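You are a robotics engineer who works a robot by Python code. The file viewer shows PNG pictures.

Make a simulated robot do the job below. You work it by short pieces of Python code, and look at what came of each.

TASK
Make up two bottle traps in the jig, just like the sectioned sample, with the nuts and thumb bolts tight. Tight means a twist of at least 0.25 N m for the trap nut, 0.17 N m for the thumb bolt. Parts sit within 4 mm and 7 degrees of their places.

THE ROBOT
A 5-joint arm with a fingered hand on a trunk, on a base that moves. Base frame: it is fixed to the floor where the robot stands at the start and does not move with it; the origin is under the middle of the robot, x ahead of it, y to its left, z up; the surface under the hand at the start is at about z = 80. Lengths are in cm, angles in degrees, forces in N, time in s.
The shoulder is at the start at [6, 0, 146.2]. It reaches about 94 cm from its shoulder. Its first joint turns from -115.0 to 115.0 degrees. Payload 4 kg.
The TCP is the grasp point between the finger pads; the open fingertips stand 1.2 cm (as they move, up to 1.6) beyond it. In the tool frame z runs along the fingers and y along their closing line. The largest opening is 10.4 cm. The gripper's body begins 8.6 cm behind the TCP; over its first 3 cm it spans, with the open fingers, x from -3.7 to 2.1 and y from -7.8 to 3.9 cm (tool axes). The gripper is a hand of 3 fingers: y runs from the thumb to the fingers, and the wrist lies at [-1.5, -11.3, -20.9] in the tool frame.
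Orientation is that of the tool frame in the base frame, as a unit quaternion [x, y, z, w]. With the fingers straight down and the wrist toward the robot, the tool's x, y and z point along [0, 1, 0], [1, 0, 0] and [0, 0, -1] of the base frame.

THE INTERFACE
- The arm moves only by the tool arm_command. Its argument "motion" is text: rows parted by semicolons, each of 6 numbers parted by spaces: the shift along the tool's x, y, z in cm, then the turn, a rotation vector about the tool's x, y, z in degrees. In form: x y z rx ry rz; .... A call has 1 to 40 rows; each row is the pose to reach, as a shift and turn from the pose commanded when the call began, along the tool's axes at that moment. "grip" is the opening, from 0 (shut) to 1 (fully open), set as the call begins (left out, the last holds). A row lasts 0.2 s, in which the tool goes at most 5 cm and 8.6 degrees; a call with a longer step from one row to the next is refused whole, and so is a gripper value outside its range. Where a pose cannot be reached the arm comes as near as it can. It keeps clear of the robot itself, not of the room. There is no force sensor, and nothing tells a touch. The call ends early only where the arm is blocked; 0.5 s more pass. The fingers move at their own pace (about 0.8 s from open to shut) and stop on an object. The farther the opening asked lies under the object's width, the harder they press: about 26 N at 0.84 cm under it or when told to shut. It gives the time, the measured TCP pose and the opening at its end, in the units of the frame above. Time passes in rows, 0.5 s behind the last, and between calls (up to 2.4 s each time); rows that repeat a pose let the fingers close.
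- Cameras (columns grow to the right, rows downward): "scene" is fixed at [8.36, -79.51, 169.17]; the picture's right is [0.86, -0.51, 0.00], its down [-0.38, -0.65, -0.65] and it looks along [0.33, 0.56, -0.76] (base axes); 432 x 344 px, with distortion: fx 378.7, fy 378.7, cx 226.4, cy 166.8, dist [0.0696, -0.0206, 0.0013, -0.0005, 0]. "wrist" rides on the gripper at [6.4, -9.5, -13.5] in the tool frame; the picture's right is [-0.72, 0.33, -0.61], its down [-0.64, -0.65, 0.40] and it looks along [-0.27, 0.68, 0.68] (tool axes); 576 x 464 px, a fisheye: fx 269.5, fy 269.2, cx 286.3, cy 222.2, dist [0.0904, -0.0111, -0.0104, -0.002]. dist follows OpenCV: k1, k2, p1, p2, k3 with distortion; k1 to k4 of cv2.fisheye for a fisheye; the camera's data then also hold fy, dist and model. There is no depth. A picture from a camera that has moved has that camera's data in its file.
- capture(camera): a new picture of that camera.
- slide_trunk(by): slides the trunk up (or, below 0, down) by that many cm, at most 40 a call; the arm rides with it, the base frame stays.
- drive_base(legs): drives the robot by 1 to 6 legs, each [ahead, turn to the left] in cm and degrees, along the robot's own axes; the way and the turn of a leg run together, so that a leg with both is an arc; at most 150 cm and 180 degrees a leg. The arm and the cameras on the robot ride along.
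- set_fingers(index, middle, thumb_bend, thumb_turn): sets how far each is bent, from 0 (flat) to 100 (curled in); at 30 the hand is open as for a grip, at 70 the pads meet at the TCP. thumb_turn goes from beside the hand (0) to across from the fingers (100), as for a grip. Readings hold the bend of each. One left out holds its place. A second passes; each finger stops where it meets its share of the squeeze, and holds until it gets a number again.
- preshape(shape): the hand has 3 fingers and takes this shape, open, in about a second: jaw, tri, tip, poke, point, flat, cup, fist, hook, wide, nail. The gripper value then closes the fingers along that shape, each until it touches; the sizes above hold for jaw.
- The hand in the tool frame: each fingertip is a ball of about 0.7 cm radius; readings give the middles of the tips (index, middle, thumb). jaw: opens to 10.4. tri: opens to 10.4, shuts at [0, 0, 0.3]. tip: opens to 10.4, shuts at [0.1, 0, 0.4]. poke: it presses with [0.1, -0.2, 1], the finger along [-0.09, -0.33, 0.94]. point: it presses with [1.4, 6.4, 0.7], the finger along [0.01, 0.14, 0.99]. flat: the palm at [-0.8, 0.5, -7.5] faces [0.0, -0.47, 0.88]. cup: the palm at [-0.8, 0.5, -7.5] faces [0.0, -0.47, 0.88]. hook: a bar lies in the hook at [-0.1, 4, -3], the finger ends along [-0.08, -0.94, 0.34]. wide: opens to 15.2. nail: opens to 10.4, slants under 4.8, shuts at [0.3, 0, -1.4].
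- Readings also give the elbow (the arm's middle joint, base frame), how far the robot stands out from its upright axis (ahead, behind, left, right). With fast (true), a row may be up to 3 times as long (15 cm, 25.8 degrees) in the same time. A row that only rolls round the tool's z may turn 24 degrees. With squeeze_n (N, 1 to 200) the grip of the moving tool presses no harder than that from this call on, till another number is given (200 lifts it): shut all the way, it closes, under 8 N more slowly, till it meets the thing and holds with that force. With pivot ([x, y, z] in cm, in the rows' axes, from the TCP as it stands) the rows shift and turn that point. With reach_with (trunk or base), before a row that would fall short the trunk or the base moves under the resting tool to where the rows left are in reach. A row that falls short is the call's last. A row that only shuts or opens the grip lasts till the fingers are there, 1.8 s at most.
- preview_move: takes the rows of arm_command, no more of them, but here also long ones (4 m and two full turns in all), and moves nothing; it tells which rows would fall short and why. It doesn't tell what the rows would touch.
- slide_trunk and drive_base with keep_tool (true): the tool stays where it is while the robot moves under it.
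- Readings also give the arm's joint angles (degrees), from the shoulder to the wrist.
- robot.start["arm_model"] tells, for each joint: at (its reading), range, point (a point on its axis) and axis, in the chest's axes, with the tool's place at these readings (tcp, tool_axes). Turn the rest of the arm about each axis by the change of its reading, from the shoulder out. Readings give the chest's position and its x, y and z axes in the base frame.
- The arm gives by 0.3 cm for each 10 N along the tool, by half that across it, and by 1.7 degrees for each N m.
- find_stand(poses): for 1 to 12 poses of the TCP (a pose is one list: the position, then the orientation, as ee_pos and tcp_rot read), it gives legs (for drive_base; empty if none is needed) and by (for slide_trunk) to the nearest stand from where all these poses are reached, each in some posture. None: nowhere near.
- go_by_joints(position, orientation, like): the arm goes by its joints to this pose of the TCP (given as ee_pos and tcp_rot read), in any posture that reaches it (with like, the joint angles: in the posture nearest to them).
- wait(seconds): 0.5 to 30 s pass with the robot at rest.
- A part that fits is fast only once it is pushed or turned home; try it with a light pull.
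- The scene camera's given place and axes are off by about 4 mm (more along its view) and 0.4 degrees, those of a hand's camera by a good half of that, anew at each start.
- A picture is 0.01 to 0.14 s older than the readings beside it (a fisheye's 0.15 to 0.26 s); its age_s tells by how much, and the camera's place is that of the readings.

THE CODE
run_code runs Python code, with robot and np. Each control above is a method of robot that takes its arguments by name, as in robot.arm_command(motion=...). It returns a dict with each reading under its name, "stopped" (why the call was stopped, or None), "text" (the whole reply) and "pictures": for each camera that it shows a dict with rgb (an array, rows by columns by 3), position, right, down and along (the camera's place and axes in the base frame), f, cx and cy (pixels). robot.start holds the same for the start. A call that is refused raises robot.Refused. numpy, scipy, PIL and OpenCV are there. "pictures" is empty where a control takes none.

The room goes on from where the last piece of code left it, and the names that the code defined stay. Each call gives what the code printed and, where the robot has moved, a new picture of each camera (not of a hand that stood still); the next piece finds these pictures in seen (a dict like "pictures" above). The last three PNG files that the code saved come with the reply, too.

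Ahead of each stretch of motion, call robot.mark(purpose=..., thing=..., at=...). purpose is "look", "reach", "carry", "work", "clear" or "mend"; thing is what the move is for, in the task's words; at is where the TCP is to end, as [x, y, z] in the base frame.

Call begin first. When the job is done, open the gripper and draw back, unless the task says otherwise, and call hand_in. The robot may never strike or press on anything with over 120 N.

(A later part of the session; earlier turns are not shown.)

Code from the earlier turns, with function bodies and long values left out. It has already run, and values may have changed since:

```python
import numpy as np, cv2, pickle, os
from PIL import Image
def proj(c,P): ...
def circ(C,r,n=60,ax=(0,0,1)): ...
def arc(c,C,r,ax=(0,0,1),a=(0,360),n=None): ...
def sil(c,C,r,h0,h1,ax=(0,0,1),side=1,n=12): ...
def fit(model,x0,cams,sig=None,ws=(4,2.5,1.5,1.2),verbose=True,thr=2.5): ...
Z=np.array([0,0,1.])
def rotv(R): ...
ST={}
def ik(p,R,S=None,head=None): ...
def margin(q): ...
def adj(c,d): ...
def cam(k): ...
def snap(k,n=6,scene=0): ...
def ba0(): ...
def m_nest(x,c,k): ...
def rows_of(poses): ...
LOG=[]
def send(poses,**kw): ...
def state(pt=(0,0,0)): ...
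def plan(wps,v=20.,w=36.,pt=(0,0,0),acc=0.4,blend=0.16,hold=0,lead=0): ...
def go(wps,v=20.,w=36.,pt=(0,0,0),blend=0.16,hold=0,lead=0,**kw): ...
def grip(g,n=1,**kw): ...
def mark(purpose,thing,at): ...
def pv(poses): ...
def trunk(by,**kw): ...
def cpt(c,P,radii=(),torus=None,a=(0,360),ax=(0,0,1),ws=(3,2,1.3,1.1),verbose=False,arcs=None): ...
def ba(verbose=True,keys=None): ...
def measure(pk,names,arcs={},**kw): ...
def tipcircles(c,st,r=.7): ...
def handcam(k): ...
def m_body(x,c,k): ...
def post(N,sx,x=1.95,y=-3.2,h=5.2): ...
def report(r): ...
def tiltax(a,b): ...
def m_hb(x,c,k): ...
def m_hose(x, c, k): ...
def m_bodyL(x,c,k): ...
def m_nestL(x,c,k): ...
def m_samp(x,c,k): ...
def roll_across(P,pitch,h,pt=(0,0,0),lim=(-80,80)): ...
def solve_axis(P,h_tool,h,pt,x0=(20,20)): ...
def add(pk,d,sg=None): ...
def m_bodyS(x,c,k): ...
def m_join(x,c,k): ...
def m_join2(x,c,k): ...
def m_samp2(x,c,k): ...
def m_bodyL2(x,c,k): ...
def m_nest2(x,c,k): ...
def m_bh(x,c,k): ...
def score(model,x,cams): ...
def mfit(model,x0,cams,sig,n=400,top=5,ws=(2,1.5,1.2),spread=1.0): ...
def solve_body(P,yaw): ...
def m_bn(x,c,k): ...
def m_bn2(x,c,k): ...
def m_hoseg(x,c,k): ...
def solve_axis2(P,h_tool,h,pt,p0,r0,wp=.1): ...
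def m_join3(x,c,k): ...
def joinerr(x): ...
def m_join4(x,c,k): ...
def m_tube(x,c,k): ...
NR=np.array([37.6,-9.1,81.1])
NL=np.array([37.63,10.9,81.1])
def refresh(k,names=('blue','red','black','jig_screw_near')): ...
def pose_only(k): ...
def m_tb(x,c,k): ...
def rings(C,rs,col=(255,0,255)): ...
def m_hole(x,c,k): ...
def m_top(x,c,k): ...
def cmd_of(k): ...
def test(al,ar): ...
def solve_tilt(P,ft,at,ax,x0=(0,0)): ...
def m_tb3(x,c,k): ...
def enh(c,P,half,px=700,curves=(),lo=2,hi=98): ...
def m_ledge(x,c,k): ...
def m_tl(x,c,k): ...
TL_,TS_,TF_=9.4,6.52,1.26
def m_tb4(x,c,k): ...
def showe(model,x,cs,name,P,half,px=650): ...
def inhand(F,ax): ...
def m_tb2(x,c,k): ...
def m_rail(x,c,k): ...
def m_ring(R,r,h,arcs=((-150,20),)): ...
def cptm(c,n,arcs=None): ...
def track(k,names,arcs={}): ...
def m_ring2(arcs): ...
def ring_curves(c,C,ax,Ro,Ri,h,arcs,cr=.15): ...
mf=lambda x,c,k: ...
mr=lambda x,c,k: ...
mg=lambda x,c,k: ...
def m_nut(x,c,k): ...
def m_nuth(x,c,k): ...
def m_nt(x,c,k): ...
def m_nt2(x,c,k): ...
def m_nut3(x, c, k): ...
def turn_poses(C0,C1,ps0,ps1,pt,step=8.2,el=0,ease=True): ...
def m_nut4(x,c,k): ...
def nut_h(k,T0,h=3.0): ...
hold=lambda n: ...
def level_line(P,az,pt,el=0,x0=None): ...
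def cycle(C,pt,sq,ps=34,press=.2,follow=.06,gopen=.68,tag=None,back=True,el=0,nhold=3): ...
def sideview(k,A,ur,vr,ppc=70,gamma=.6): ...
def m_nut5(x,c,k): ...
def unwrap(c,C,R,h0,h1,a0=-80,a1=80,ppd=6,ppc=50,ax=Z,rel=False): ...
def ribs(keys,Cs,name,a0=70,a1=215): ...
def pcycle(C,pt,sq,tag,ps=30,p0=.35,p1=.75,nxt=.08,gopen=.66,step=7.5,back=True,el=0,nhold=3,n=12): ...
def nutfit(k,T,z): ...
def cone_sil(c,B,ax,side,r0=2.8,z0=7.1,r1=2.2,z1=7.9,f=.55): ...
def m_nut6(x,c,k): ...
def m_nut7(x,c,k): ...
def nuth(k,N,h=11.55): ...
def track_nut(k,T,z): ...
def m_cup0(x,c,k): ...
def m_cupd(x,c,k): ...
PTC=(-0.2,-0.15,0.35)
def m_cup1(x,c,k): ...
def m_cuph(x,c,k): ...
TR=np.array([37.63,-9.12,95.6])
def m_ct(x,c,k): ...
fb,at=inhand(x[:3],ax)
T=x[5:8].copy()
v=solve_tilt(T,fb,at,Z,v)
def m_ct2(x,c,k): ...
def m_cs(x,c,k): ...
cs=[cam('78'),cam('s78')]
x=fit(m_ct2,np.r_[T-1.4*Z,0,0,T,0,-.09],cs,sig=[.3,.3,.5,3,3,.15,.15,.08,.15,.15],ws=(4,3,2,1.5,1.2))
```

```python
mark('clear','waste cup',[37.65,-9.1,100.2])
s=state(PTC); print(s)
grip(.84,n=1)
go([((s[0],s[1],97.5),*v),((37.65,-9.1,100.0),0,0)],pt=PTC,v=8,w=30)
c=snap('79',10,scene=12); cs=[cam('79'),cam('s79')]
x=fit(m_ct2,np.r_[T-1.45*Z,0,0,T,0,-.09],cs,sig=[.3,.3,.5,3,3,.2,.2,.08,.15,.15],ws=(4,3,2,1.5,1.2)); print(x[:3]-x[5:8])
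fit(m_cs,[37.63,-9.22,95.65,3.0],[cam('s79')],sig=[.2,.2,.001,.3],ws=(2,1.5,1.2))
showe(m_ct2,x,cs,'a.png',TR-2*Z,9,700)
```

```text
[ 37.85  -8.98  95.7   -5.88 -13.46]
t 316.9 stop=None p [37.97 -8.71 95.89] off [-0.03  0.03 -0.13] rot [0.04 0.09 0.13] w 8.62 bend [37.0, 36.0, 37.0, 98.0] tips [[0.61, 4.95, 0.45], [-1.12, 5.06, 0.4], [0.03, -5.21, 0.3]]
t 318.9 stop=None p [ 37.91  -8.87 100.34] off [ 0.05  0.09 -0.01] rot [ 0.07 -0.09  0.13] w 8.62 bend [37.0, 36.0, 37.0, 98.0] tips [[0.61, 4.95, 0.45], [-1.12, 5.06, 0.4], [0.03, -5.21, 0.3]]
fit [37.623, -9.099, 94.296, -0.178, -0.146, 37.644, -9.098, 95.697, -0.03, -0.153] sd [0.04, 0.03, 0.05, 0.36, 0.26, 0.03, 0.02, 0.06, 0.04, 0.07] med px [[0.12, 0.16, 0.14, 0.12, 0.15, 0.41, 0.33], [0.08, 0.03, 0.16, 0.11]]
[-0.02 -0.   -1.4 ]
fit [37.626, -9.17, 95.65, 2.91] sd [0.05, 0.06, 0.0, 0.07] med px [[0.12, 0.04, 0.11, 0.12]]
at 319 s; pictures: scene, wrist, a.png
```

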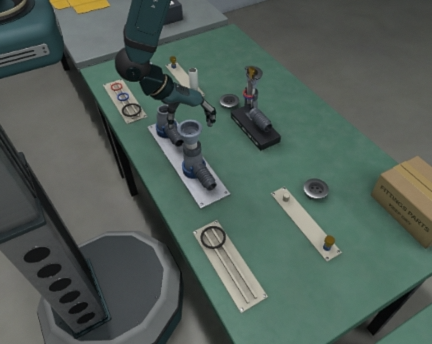

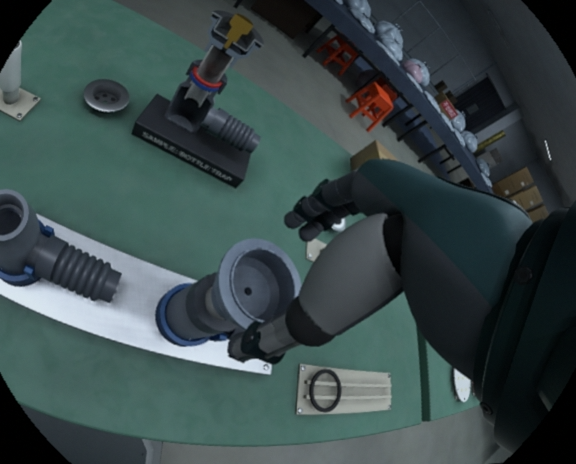

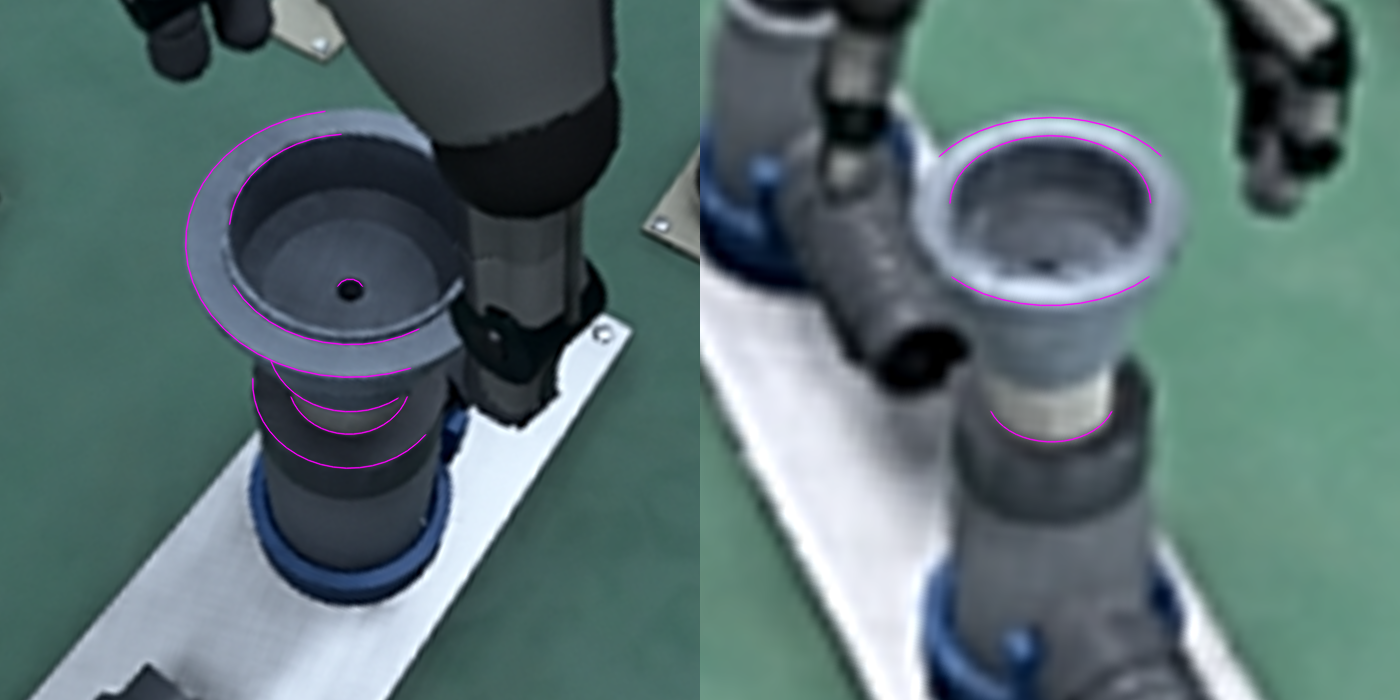

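```python
FR=np.array([37.63,-9.11,98.6])
mark('work','dip tube with waste cup',FR+.5*Z)
go([(FR+1.45*Z,0,0,3)],pt=PTC,grip=.46,hold=1)
c=snap('80',8,scene=8); cs=[cam('80'),cam('s80')]
Image.fromarray(np.hstack([enh(c,FR,6,700,curves=tipcircles(c,ST)+[circ(FR,3.41)]+[(ST['p']+ST['R']@np.array(t))*[1,1,0]+[0,0,98.6] for t in ST['fingertips']])[1] for c in cs])).save('a.png')
print([np.round(np.linalg.norm((ST['p']+ST['R']@np.array(t)-FR)[:2]),2) for t in ST['fingertips']])
```

```text
t 320.8 stop=None p [ 37.91  -8.87 100.34] off [ 0.07  0.1  -0.06] rot [ 0.07 -0.09  0.18] w 4.71 bend [52.0, 52.0, 52.0, 100.0] tips [[0.57, 3.04, 0.37], [-1.08, 3.13, 0.42], [0.01, -3.1, 0.33]]
[np.float64(3.35), np.float64(3.41), np.float64(2.93)]
at 321 s; pictures: scene, wrist, a.png
```

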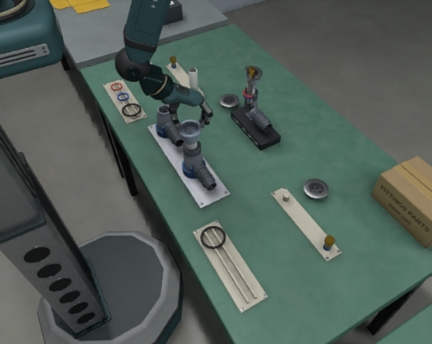

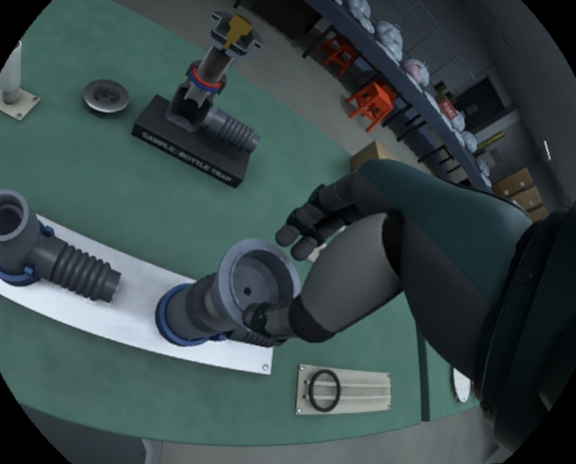

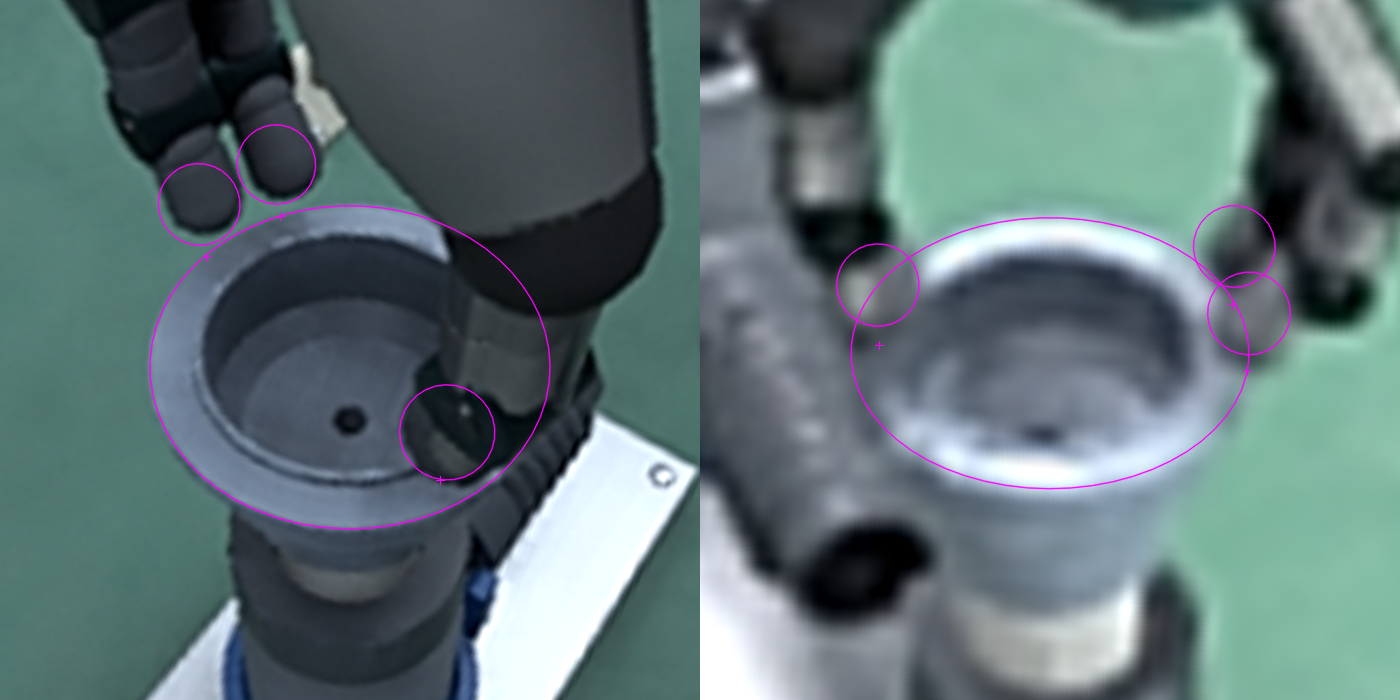

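```python
PTP=(-0.2,0.07,0.35)
go([(FR+1.0*Z,0,0,2),(FR-.5*Z,0,0,2)],pt=PTP,grip=.425,lead=1)
c=snap('81',8,scene=12); cs=[cam('81'),cam('s81')]
fit(m_cs,[37.63,-9.17,95.65,2.9],[cam('s81')],sig=[.2,.2,.001,.3],ws=(2,1.5,1.2))
Image.fromarray(np.hstack([enh(c,FR-2*Z,7,700)[1] for c in cs])).save('a.png')
```

```text
t 323.1 stop=None p [37.73 -8.83 99.75] off [0.1  0.07 1.3 ] rot [ 0.11 -0.35 -0.09] w 4.42 bend [54.0, 53.0, 53.0, 100.0] tips [[0.66, 2.77, 0.37], [-1.06, 2.89, 0.38], [0.03, -3.03, 0.22]]
fit [37.618, -9.138, 95.65, 2.912] sd [0.05, 0.06, 0.0, 0.07] med px [[0.17, 0.1, 0.2, 0.11]]
at 323 s; pictures: scene, wrist, a.png
```

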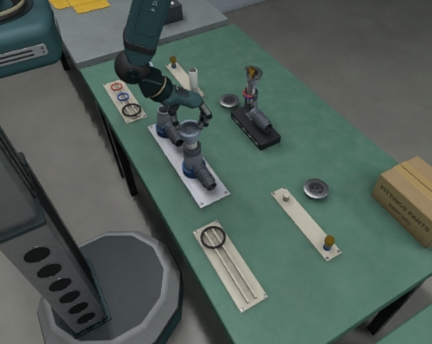

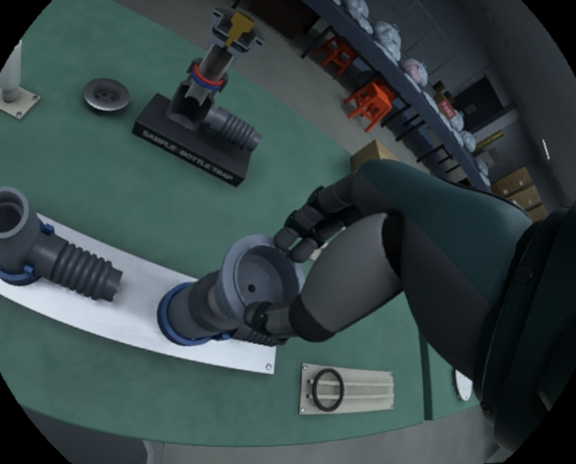

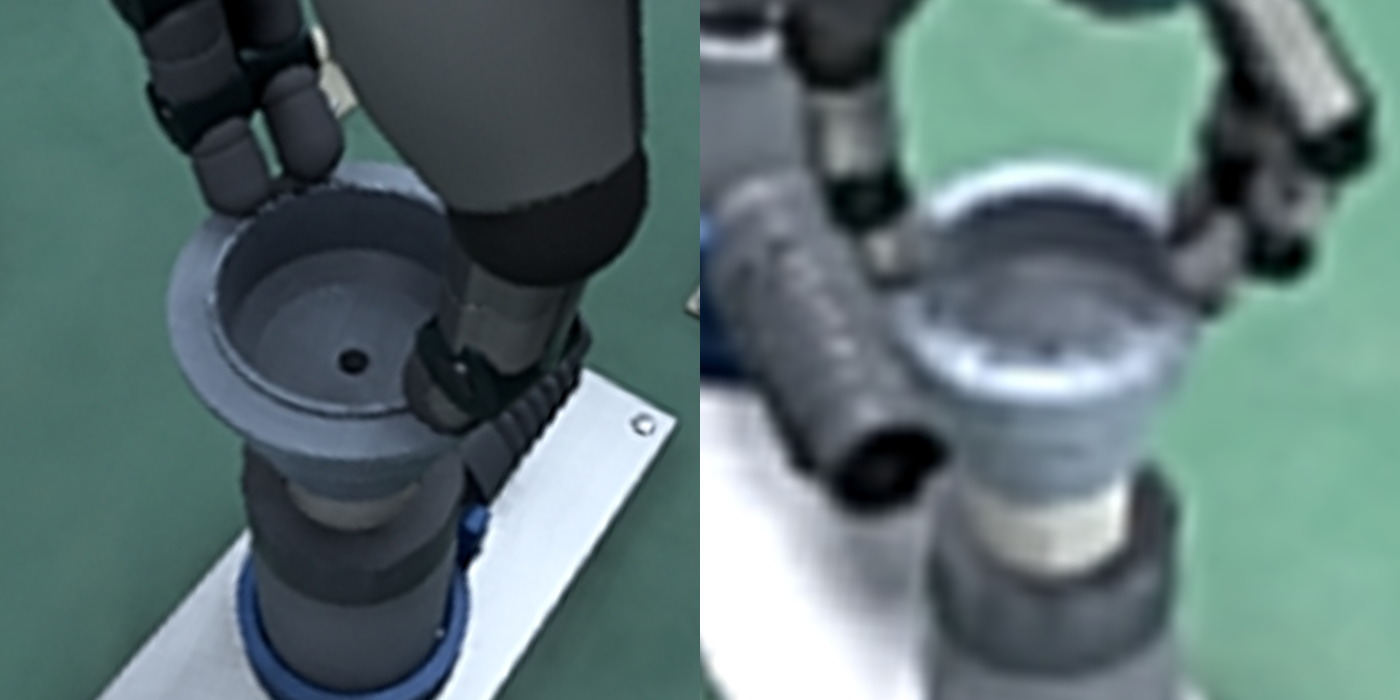

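```python
go([(FR+1.15*Z,0,0,4)],pt=PTP)
go([(FR+.9*Z,0,0,3),(FR-.2*Z,0,0,3)],pt=(-.2,-.1,.35),grip=.69,lead=1)
grip(0,n=5,squeeze_n=3)
c=snap('82',8,scene=12)
fit(m_cs,[37.63,-9.17,95.65,2.9],[cam('s82')],sig=[.2,.2,.001,.3],ws=(2,1.5,1.2))
go([(FR+.2*Z,0,0,1)],pt=(-.2,-.1,.35))
c=snap('83',8,scene=12); cs=[cam('83'),cam('s83')]
fit(m_cs,[37.63,-9.17,95.65,3.0],[cam('s83')],sig=[.2,.2,.001,.3],ws=(2,1.5,1.2))
Image.fromarray(np.vstack([np.hstack([enh(cam(p+k),FR-2*Z,6,600)[1] for k in ('82','83')]) for p in ('','s')])).save('a.png')
```

```text
t 324.5 stop=None p [37.6  -8.89 99.91] off [-0.03  0.01 -0.19] rot [ 0.03  0.16 -0.04] w 4.34 bend [53.0, 53.0, 54.0, 100.0] tips [[0.62, 2.96, 0.4], [-1.05, 3.0, 0.34], [0.03, -3.03, 0.22]]
t 326.7 stop=None p [37.88 -8.91 98.59] off [ 0.09  0.04 -0.16] rot [0.03 0.16 0.13] w 7.35 bend [42.0, 43.0, 42.0, 99.0] tips [[0.59, 4.32, 0.41], [-1.04, 4.14, 0.43], [-0.05, -4.4, 0.31]]
t 328.3 stop=None p [37.88 -8.91 98.58] off [ 0.09  0.04 -0.17] rot [0.   0.   0.13] w 6.35 bend [47.0, 48.0, 44.0, 99.0] tips [[0.59, 3.64, 0.35], [-1.07, 3.62, 0.5], [0.05, -4.07, 0.33]]
fit [37.688, -9.156, 95.65, 2.959] sd [0.05, 0.06, 0.0, 0.07] med px [[0.17, 0.08, 0.14, 0.1]]
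t 329.6 stop=None p [37.77 -8.9  99.03] off [-0.02  0.05 -0.12] rot [0.   0.   0.11] w 6.35 bend [47.0, 48.0, 44.0, 99.0] tips [[0.59, 3.64, 0.35], [-1.07, 3.62, 0.5], [0.05, -4.07, 0.33]]
fit [37.682, -9.118, 95.65, 3.287] sd [0.05, 0.07, 0.0, 0.07] med px [[0.15, 0.12, 0.12, 0.21]]
at 330 s; pictures: scene, wrist, a.png
```

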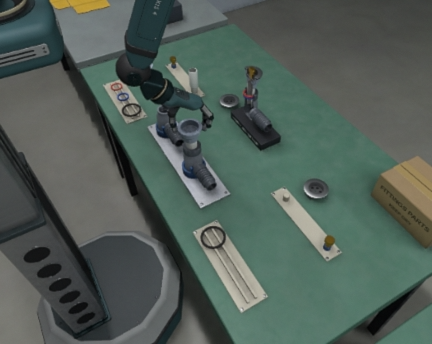

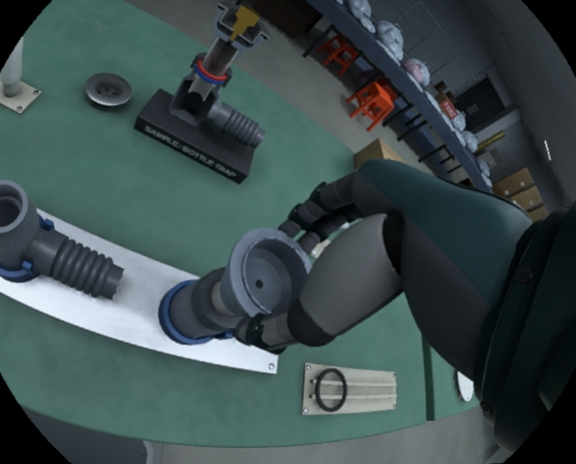

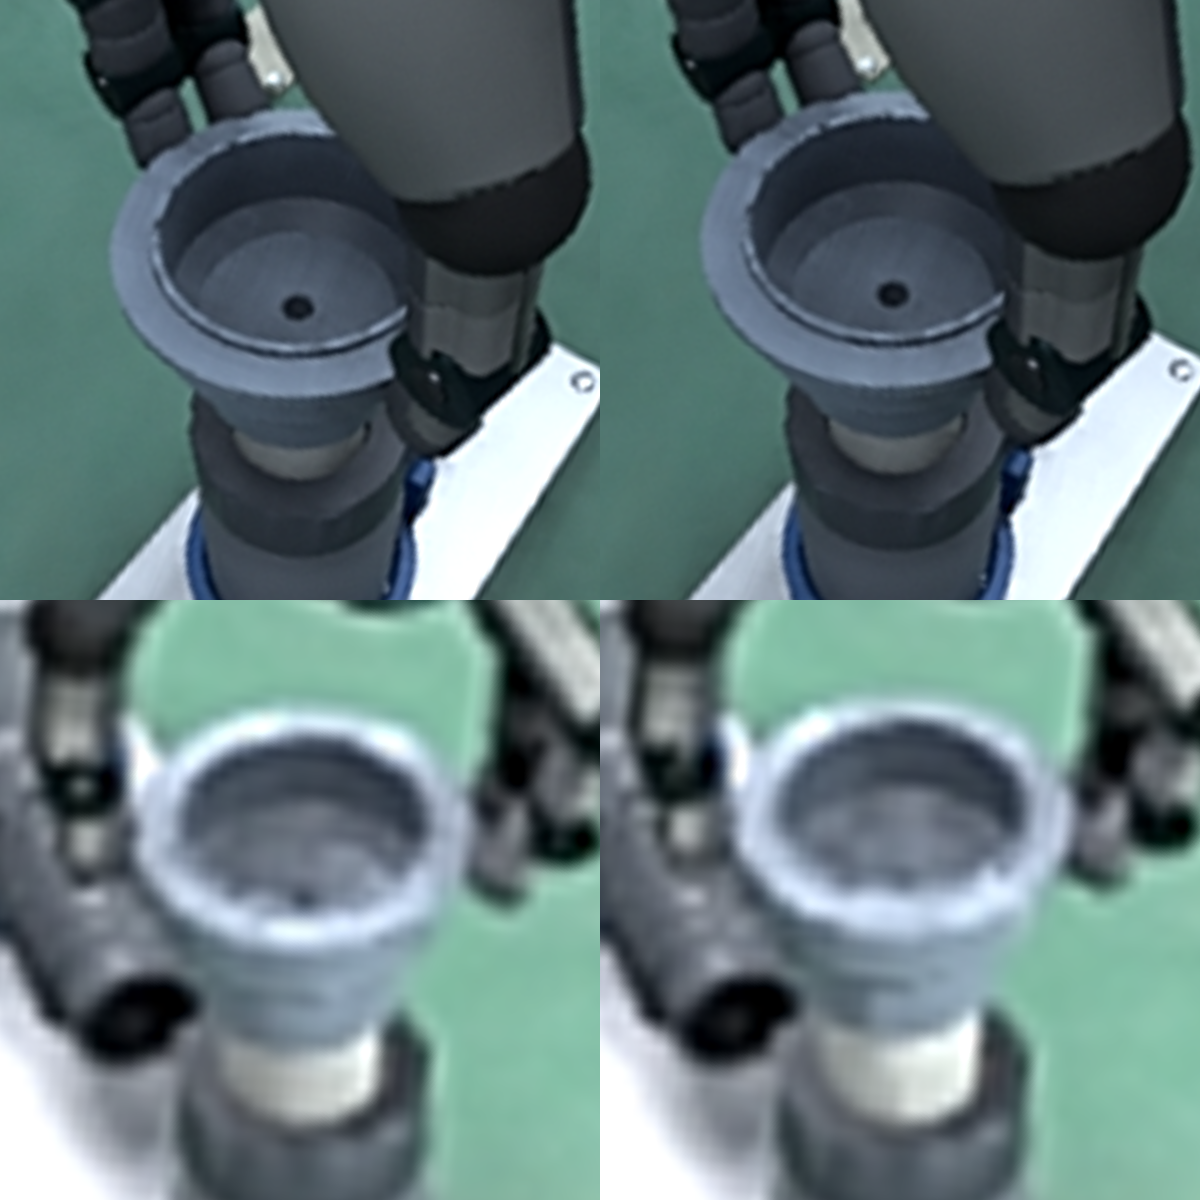

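```python
pt=(-.2,-.1,.35)
W=plan([(FR-.35*Z,0,0,2)],pt=pt)+turn_poses(FR-.35*Z,FR-.35*Z,0,-16,pt,step=5)
send(W,grip=0,squeeze_n=6)
c=snap('84',8,scene=12)
fit(m_cs,[37.63,-9.17,95.65,2.9],[cam('s84')],sig=[.2,.2,.001,.3],ws=(2,1.5,1.2))
def polar(k,C,r0,r1,ppd=4,ppc=80):
    c=cam(k); A,Rr=np.meshgrid(np.radians(np.arange(0,360,1/ppd)),np.arange(r1,r0,-1/ppc)); P=np.stack([C[0]+Rr*np.cos(A),C[1]+Rr*np.sin(A),np.full(A.shape,C[2])],-1)
    uv=proj(c,P.reshape(-1,3)).astype(np.float32).reshape(A.shape+(2,)); g=cv2.remap(c['f32'].mean(2),uv[...,0],uv[...,1],cv2.INTER_CUBIC)
    g=g-cv2.GaussianBlur(g,(0,0),sigmaX=30,sigmaY=.5); return np.clip(128+g*14,0,255).astype(np.uint8)
Image.fromarray(np.vstack([polar(k,FR-2.22*Z,0,2.4) for k in ('79','81','82','84')])).save('a.png')
```

```text
t 331.9 stop=None p [37.96 -9.   98.53] off [ 0.17  0.06 -0.1 ] rot [0.17 0.08 0.13] w 6.19 bend [47.0, 49.0, 45.0, 100.0] tips [[0.64, 3.57, 0.41], [-1.13, 3.48, 0.42], [-0.1, -4.1, 0.32]]
fit [37.769, -9.196, 95.65, 3.025] sd [0.05, 0.06, 0.0, 0.07] med px [[0.25, 0.13, 0.07, 0.15]]
at 332 s; pictures: scene, wrist, a.png
```

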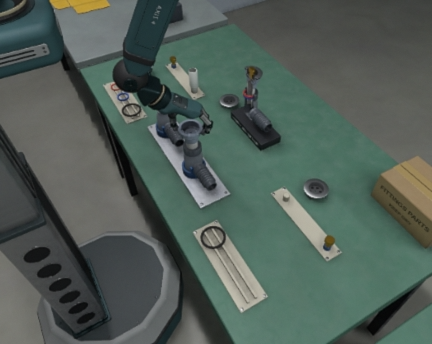

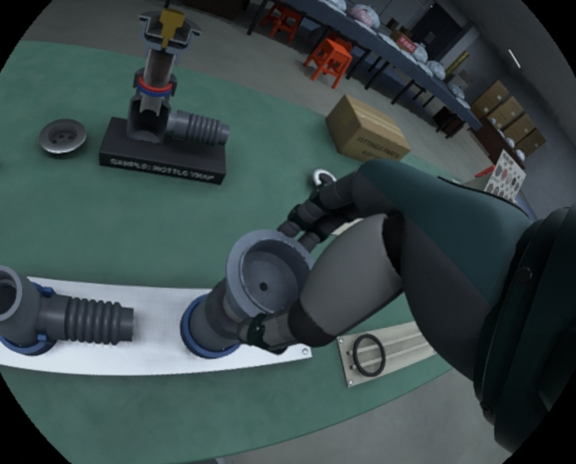

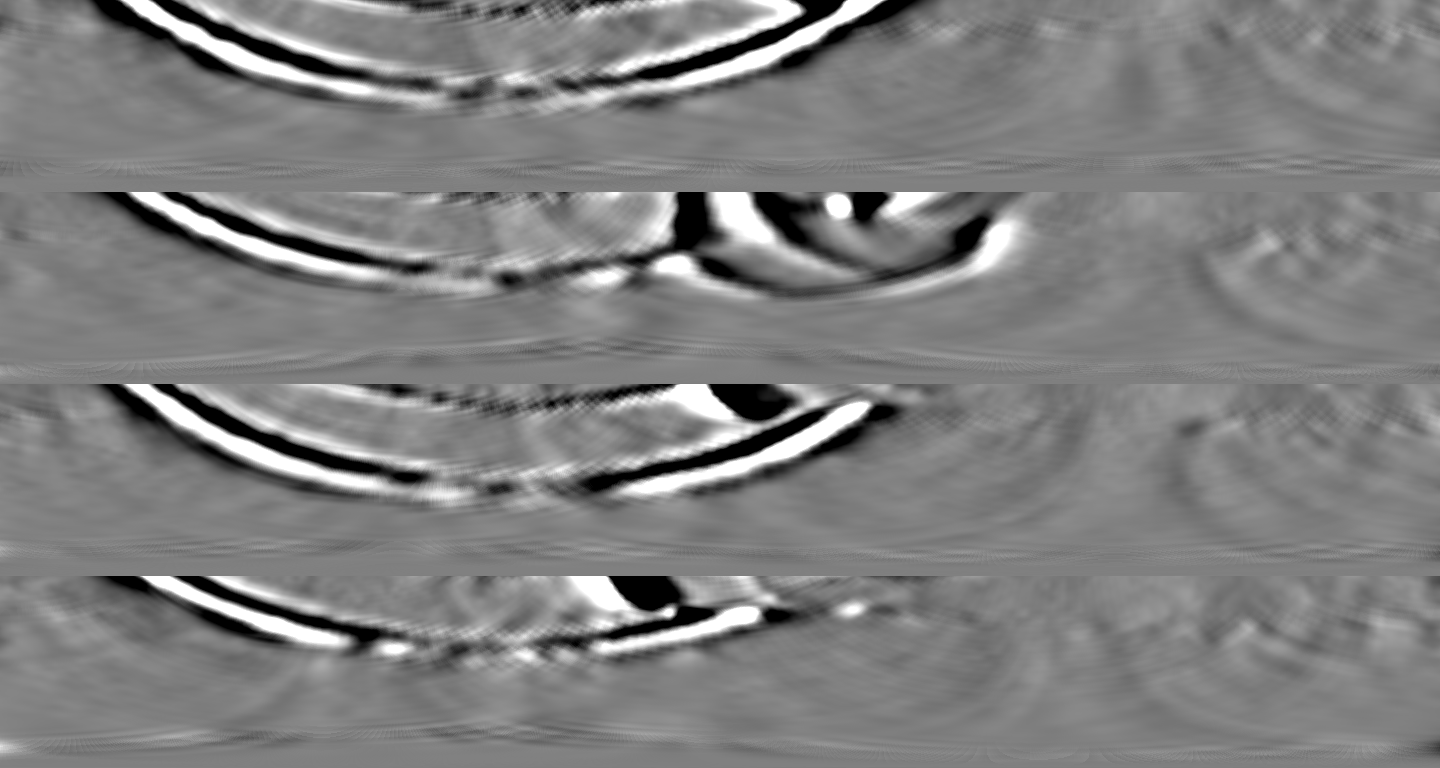

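```python
mark('clear','waste cup',FR+3*Z)
TUL=np.array([55.45,25.76,89.9]); PTT=(-.23,-.1,.35)
W=plan([(FR+2.6*Z,*state(pt)[3:],8),((39.5,-4,101.5),0,0)],pt=PTT,lead=2)
send(W[:-1],grip=.82)
mark('reach','dip tube',TUL-1.5*Z)
go([((46.5,12.5,99),0,0),(TUL+3.2*Z,0,0)],v=22,pt=PTT,grip=.55)
c=snap('85',10,scene=12); cs=[cam('85'),cam('s85')]
fit(m_cs,[37.63,-9.17,95.65,2.9],[cam('s85')],sig=[.2,.2,.001,.3],ws=(2,1.5,1.2))
def m_tubeS(x,c,k):
    T=np.array(x[:3]); ax=tiltax(x[3],x[4])
    return [arc(c,T,1.32,ax,(60,300)),arc(c,T,1.6,ax,(110,250)),sil(c,T,1.6,-6.3,-.5,ax,-1),arc(c,T-6.52*ax,1.6,ax,(-70,20))]
x=mfit(m_tubeS,np.r_[TUL,0,0],cs[:1],sig=[.4,.4,.1,1,1])
showe(m_tubeS,x,cs,'a.png',TUL-3*Z,7,700)
```

```text
t 334.9 stop=None p [ 39.68  -3.97 101.82] off [ 0.08 -0.08 -0.02] rot [ 0.03 -0.04 -0.08] w 8.59 bend [37.0, 37.0, 37.0, 99.0] tips [[0.59, 4.92, 0.44], [-1.02, 4.89, 0.43], [-0.07, -5.06, 0.32]]
t 337.7 stop=None p [55.42 26.   93.53] off [-0.02 -0.01  0.08] rot [ 0.1  -0.06 -0.05] w 5.62 bend [48.0, 48.0, 49.0, 100.0] tips [[0.65, 3.56, 0.35], [-1.08, 3.48, 0.42], [-0.12, -3.77, 0.3]]
fit [37.645, -9.154, 95.65, 2.918] sd [0.05, 0.06, 0.0, 0.07] med px [[0.14, 0.04, 0.12, 0.12]]
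fit [55.68, 25.804, 89.949, 0.097, 0.042] sd [0.06, 0.01, 0.07, 0.41, 0.37] med px [[0.2, 0.63, 0.21, 0.24]]
at 338 s; pictures: scene, wrist, a.png
```

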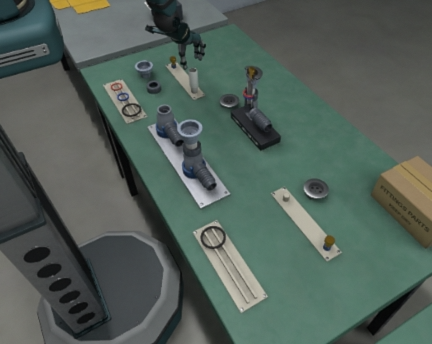

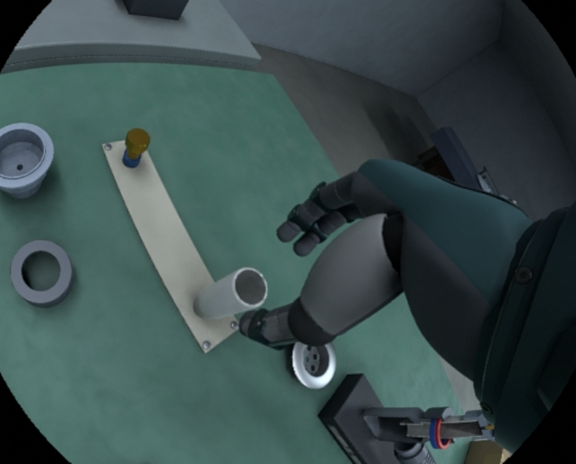

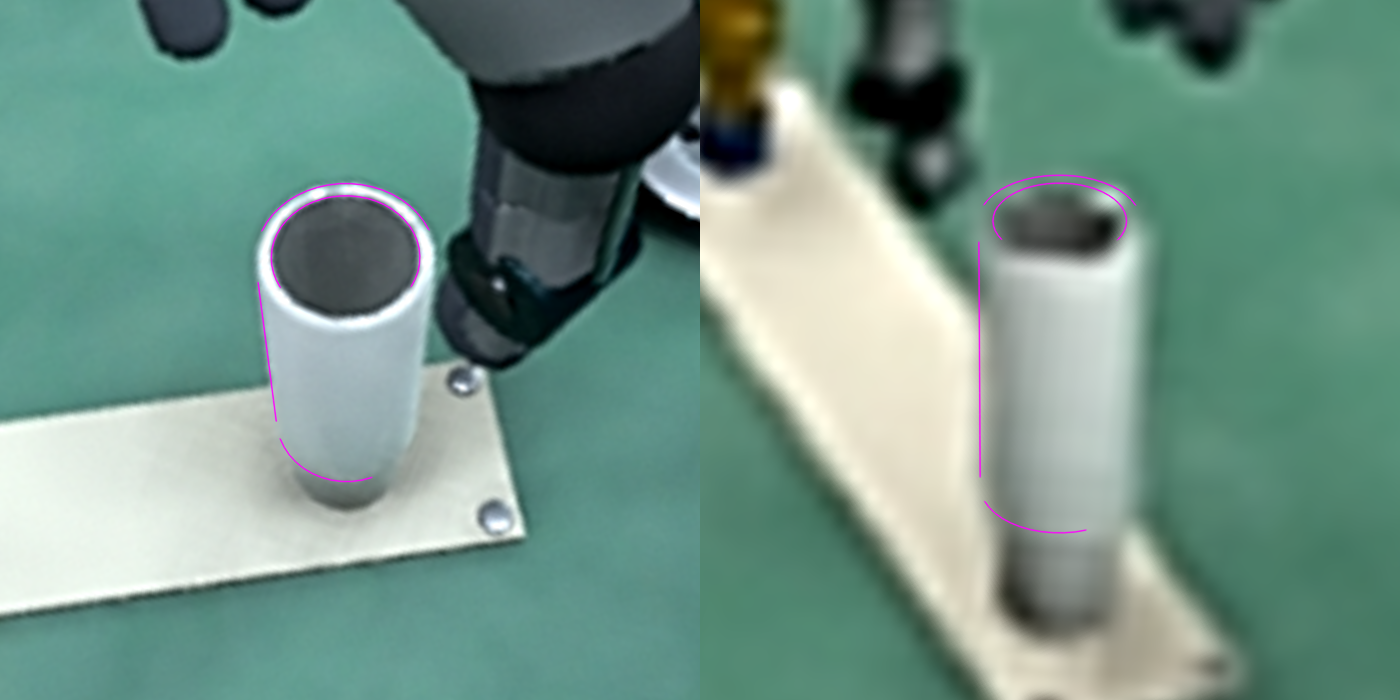

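```python
TUL=x[:3].copy(); G=TUL+[0,0,-2.1]
mark('reach','dip tube',G)
go([(G,0,0,9)],pt=PTT)
grip(0,n=3,squeeze_n=10)
c=snap('86',8)
BL=np.array([37.72,10.87,90.62])
mark('carry','dip tube',BL+8*Z)
go([(G+5*Z,0,0,12),((50,20.8,97.5),0,0),(BL+[.8,.6,8.6],0,0),(BL+7.9*Z,0,0,6)],v=20,pt=PTT)
c=snap('87',12,scene=12); cs=[cam('87'),cam('s87')]
print(TL_,TS_,TF_)
x=np.r_[BL+.6*Z,0,0,BL,0,0]
showe(m_tb4,x,cs,'a.png',BL+3*Z,7,700)
```

```text
t 339.4 stop=None p [55.7  26.05 88.2 ] off [ 0.03 -0.    0.  ] rot [0.06 0.1  0.01] w 5.62 bend [48.0, 48.0, 49.0, 100.0] tips [[0.65, 3.56, 0.35], [-1.08, 3.48, 0.42], [-0.12, -3.77, 0.3]]
t 341.9 stop=None p [55.69 26.06 88.2 ] off [0.02 0.01 0.  ] rot [0.06 0.1  0.01] w 2.67 bend [61.0, 62.0, 58.0, 100.0] tips [[0.57, 1.84, 0.35], [-1.17, 1.67, 0.44], [0.03, -2.23, 0.31]]
t 344.8 stop=None p [37.63 11.06 98.88] off [-0.12 -0.06  0.01] rot [ 0.09 -0.07  0.06] w 2.53 bend [61.0, 63.0, 58.0, 100.0] tips [[0.57, 1.84, 0.35], [-1.17, 1.67, 0.44], [0.03, -2.23, 0.31]]
9.4 6.52 1.26
at 345 s; pictures: scene, wrist, a.png
```

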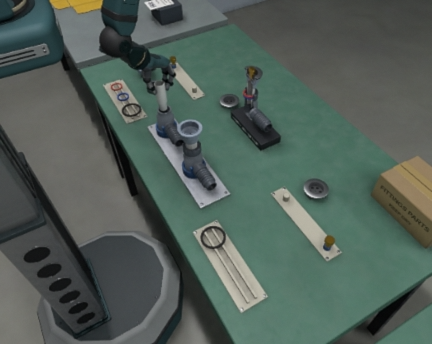

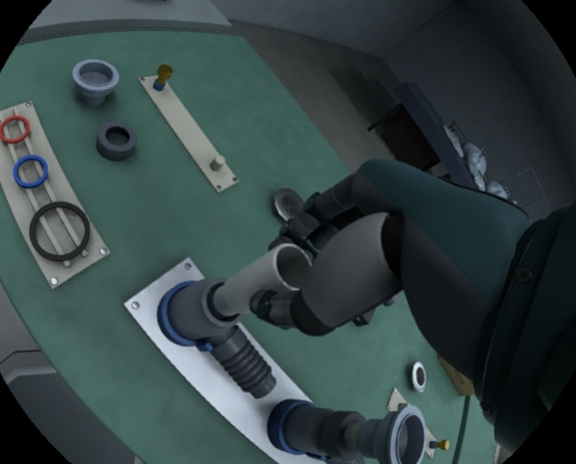

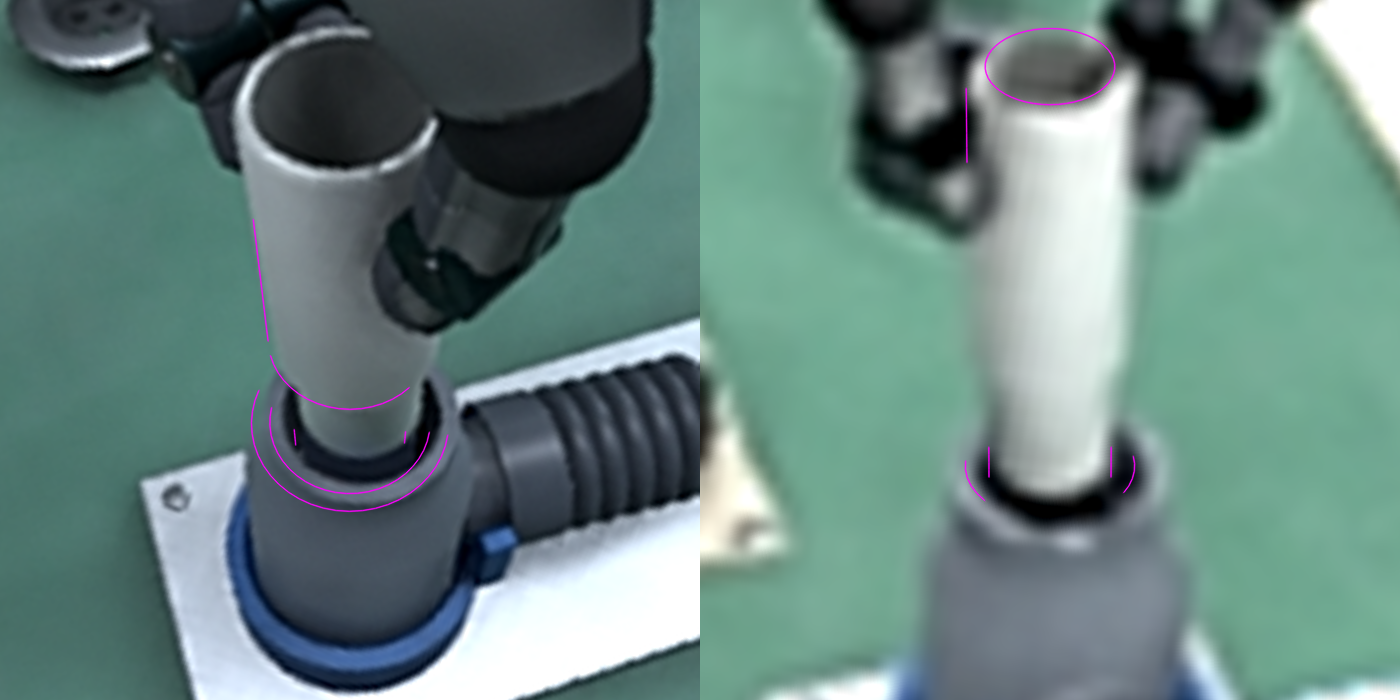

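```python
def m_tb5(x,c,k):
    Bt=np.array(x[:3]); ax=tiltax(x[3],x[4]); B=np.array(x[5:8]); T=Bt+TL_*ax
    if c['model']=='radial':
        o=np.array([x[8],x[9],0])
        return [arc(c,T+o,1.25,ax),sil(c,T+o,1.62,-6.3,-3.8,ax,-1,8),sil(c,T+o,1.62,-6.3,-3.8,ax,1,8),arc(c,B+o,1.72,a=(-100,100)),arc(c,Bt+o,1.24,ax,(-70,70))]
    return [arc(c,T,1.32,ax,(-170,60)),sil(c,T,1.6,-6.3,-1.5,ax,-1,16),arc(c,Bt,TF_,ax,(-75,75)),arc(c,B,1.79,a=(-100,100)),arc(c,B,2.2,a=(-110,100))]
x=mfit(m_tb5,np.r_[BL+[0,-.1,.6],-1,1,BL+[0,-.2,0],0,0],cs,sig=[.3,.3,.2,2,2,.25,.25,.08,.15,.15],n=800)
showe(m_tb5,x,cs,'a.png',BL+3*Z,7,700); print(x[:3]-x[5:8])
```

```text
fit [37.704, 10.63, 91.126, 0.831, 2.075, 37.797, 10.561, 90.678, -0.019, -0.059] sd [0.03, 0.02, 0.06, 0.2, 0.16, 0.03, 0.01, 0.06, 0.04, 0.08] med px [[0.17, 0.14, 0.14, 0.14, 0.21], [0.44, 0.44, 0.62, 0.16, 0.16]]
[-0.09  0.07  0.45]
at 345 s; pictures: a.png
```

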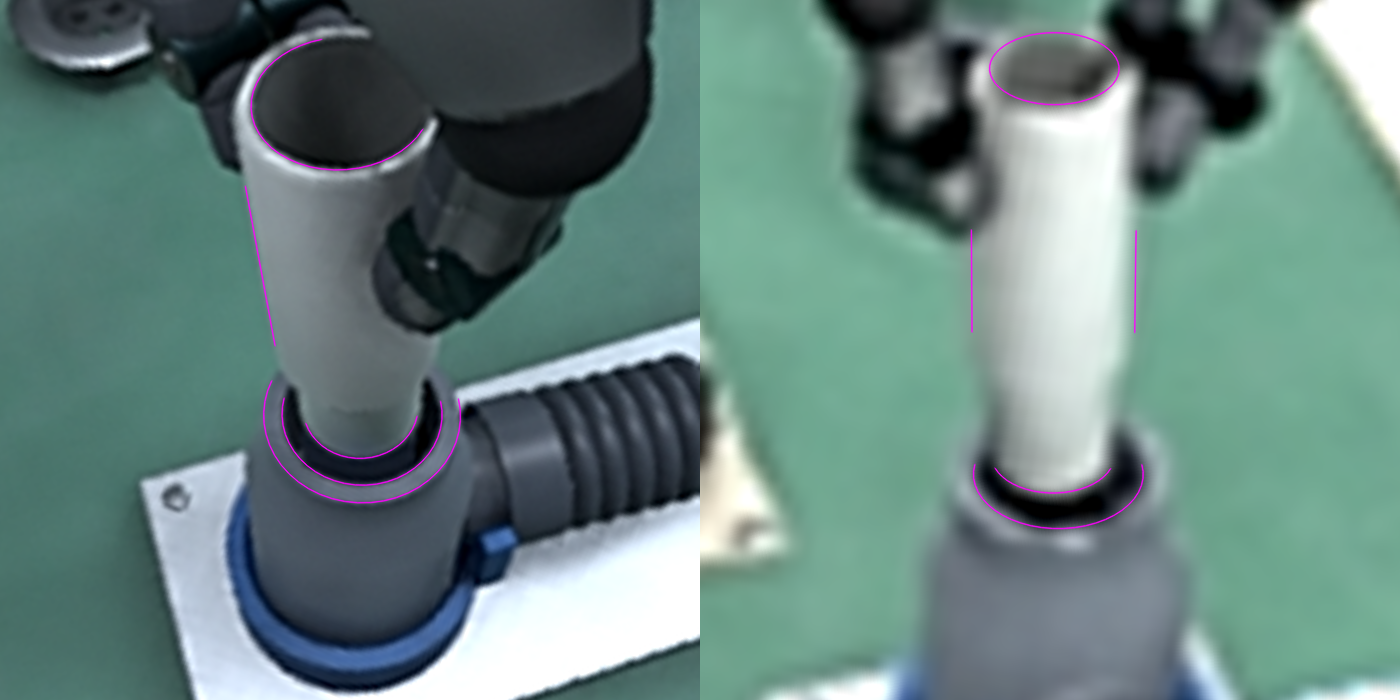

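```python
xt=x.copy()
print(NL,NR)
```

```text
[37.63 10.9  81.1 ] [37.6 -9.1 81.1]
at 345 s; pictures: none, as the robot has not moved
```

```python
def m_lean(x,c,k):
    N=np.array(x[:3]); B=np.array([x[3],x[4],x[2]]); ax=tiltax(x[5],x[6]); T=B+9.52*ax
    return [arc(c,N,3.56,a=(-70,50)),arc(c,N+2.5*Z,3.56,a=(-100,50)),arc(c,N+2.5*Z,2.96,a=(-80,50)),sil(c,B,2.8,3.5,6.8,ax,-1),arc(c,T,1.79,ax,(-100,100)),arc(c,T,2.2,ax,(-110,100))]
y=fit(m_lean,[37.68,10.75,81.13,37.68,10.75,.5,-1],cs[:1],sig=[.3,.3,.1,.3,.3,2,2],ws=(3,2,1.5,1.2))
showe(m_lean,y,cs[:1],'a.png',BL-4*Z,7,900)
```

```text
fit [37.556, 10.8, 81.101, 37.729, 10.789, 0.471, -1.387] sd [0.03, 0.02, 0.08, 0.21, 0.05, 1.17, 0.33] med px [[0.14, 0.1, 0.75, 0.16, 0.17, 0.15]]
at 345 s; pictures: a.png
```

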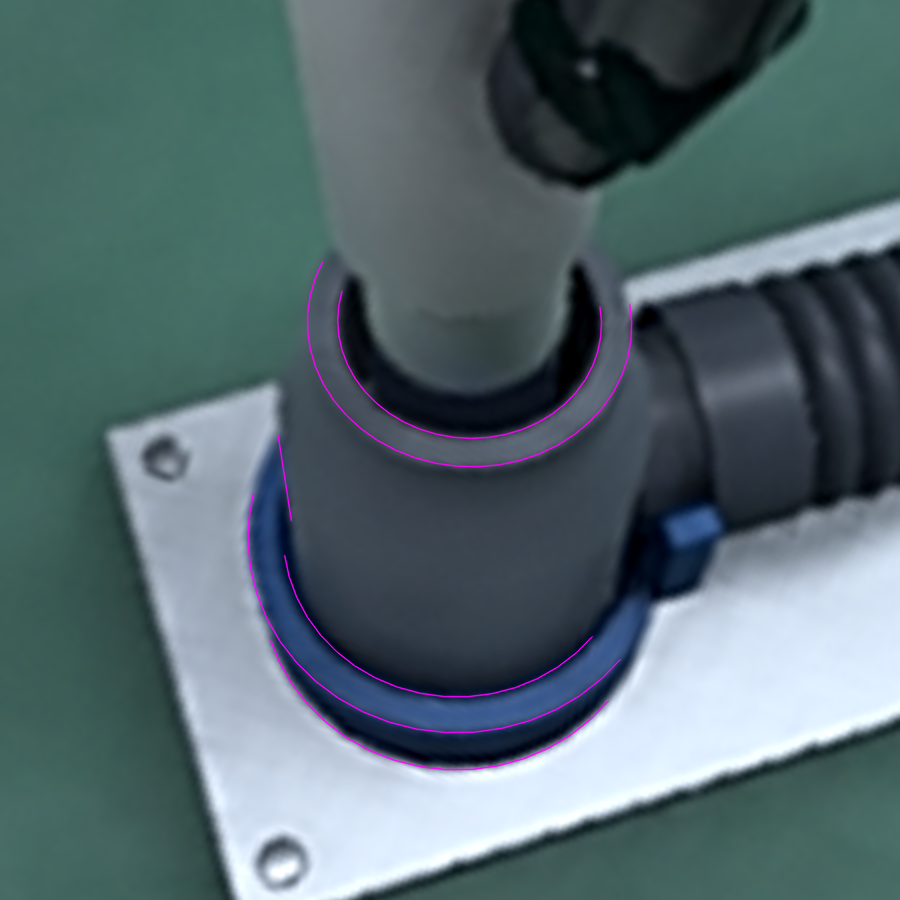

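```python
x=xt; axb=tiltax(.8,-1.2); B=x[5:8].copy(); ft,at=inhand(x[:3],tiltax(x[3],x[4]))
H=B-1.3*axb; v=solve_tilt(H,ft,at,axb); print(v)
go([(B+.1*Z,*v,4),(H,*v,4)],pt=ft,w=15)
c=snap('88',12,scene=12); cs=[cam('88'),cam('s88')]
def m_tb6(x,c,k):
    Bt=np.array(x[:3]); ax=tiltax(x[3],x[4]); T=Bt+TL_*ax; o=m_tb4(x,c,k)
    if c['model']=='radial': return o+[sil(c,T+[x[8],x[9],0],1.62,-6.3,-3.8,ax,s_,8) for s_ in (-1,1)]
    return o+[arc(c,T,1.32,ax,(-170,60))]
x=fit(m_tb6,np.r_[H,.8,-1.2,B,0,-.06],cs,sig=[.25,.25,.15,1.5,1.5,.2,.2,.08,.15,.15],ws=(3,2,1.5,1.2))
showe(m_tb6,x,cs,'a.png',BL+3*Z,7,700); print(x[:3]-(x[5:8]-(x[7]-x[2])*axb),x[2]-x[7])
```

```text
[-0.95  5.02]
t 346.7 stop=None p [37.83 10.53 96.98] off [-0.01 -0.11 -0.16] rot [-0.08  0.03  0.24] w 2.53 bend [61.0, 63.0, 58.0, 100.0] tips [[0.57, 1.84, 0.35], [-1.17, 1.67, 0.44], [0.03, -2.23, 0.31]]
fit [37.631, 10.614, 89.361, 1.321, -1.109, 37.814, 10.683, 90.671, 0.034, -0.264] sd [0.03, 0.02, 0.05, 0.24, 0.15, 0.03, 0.01, 0.07, 0.04, 0.08] med px [[0.07, 0.17, 0.08, 0.19, 0.52, 0.21, 0.17], [0.27, 0.23, 0.16, 0.08, 0.47, 0.04, 0.2, 0.21]]
[-0.16 -0.1  -0.  ] -1.3095055238972293
at 347 s; pictures: scene, wrist, a.png
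```

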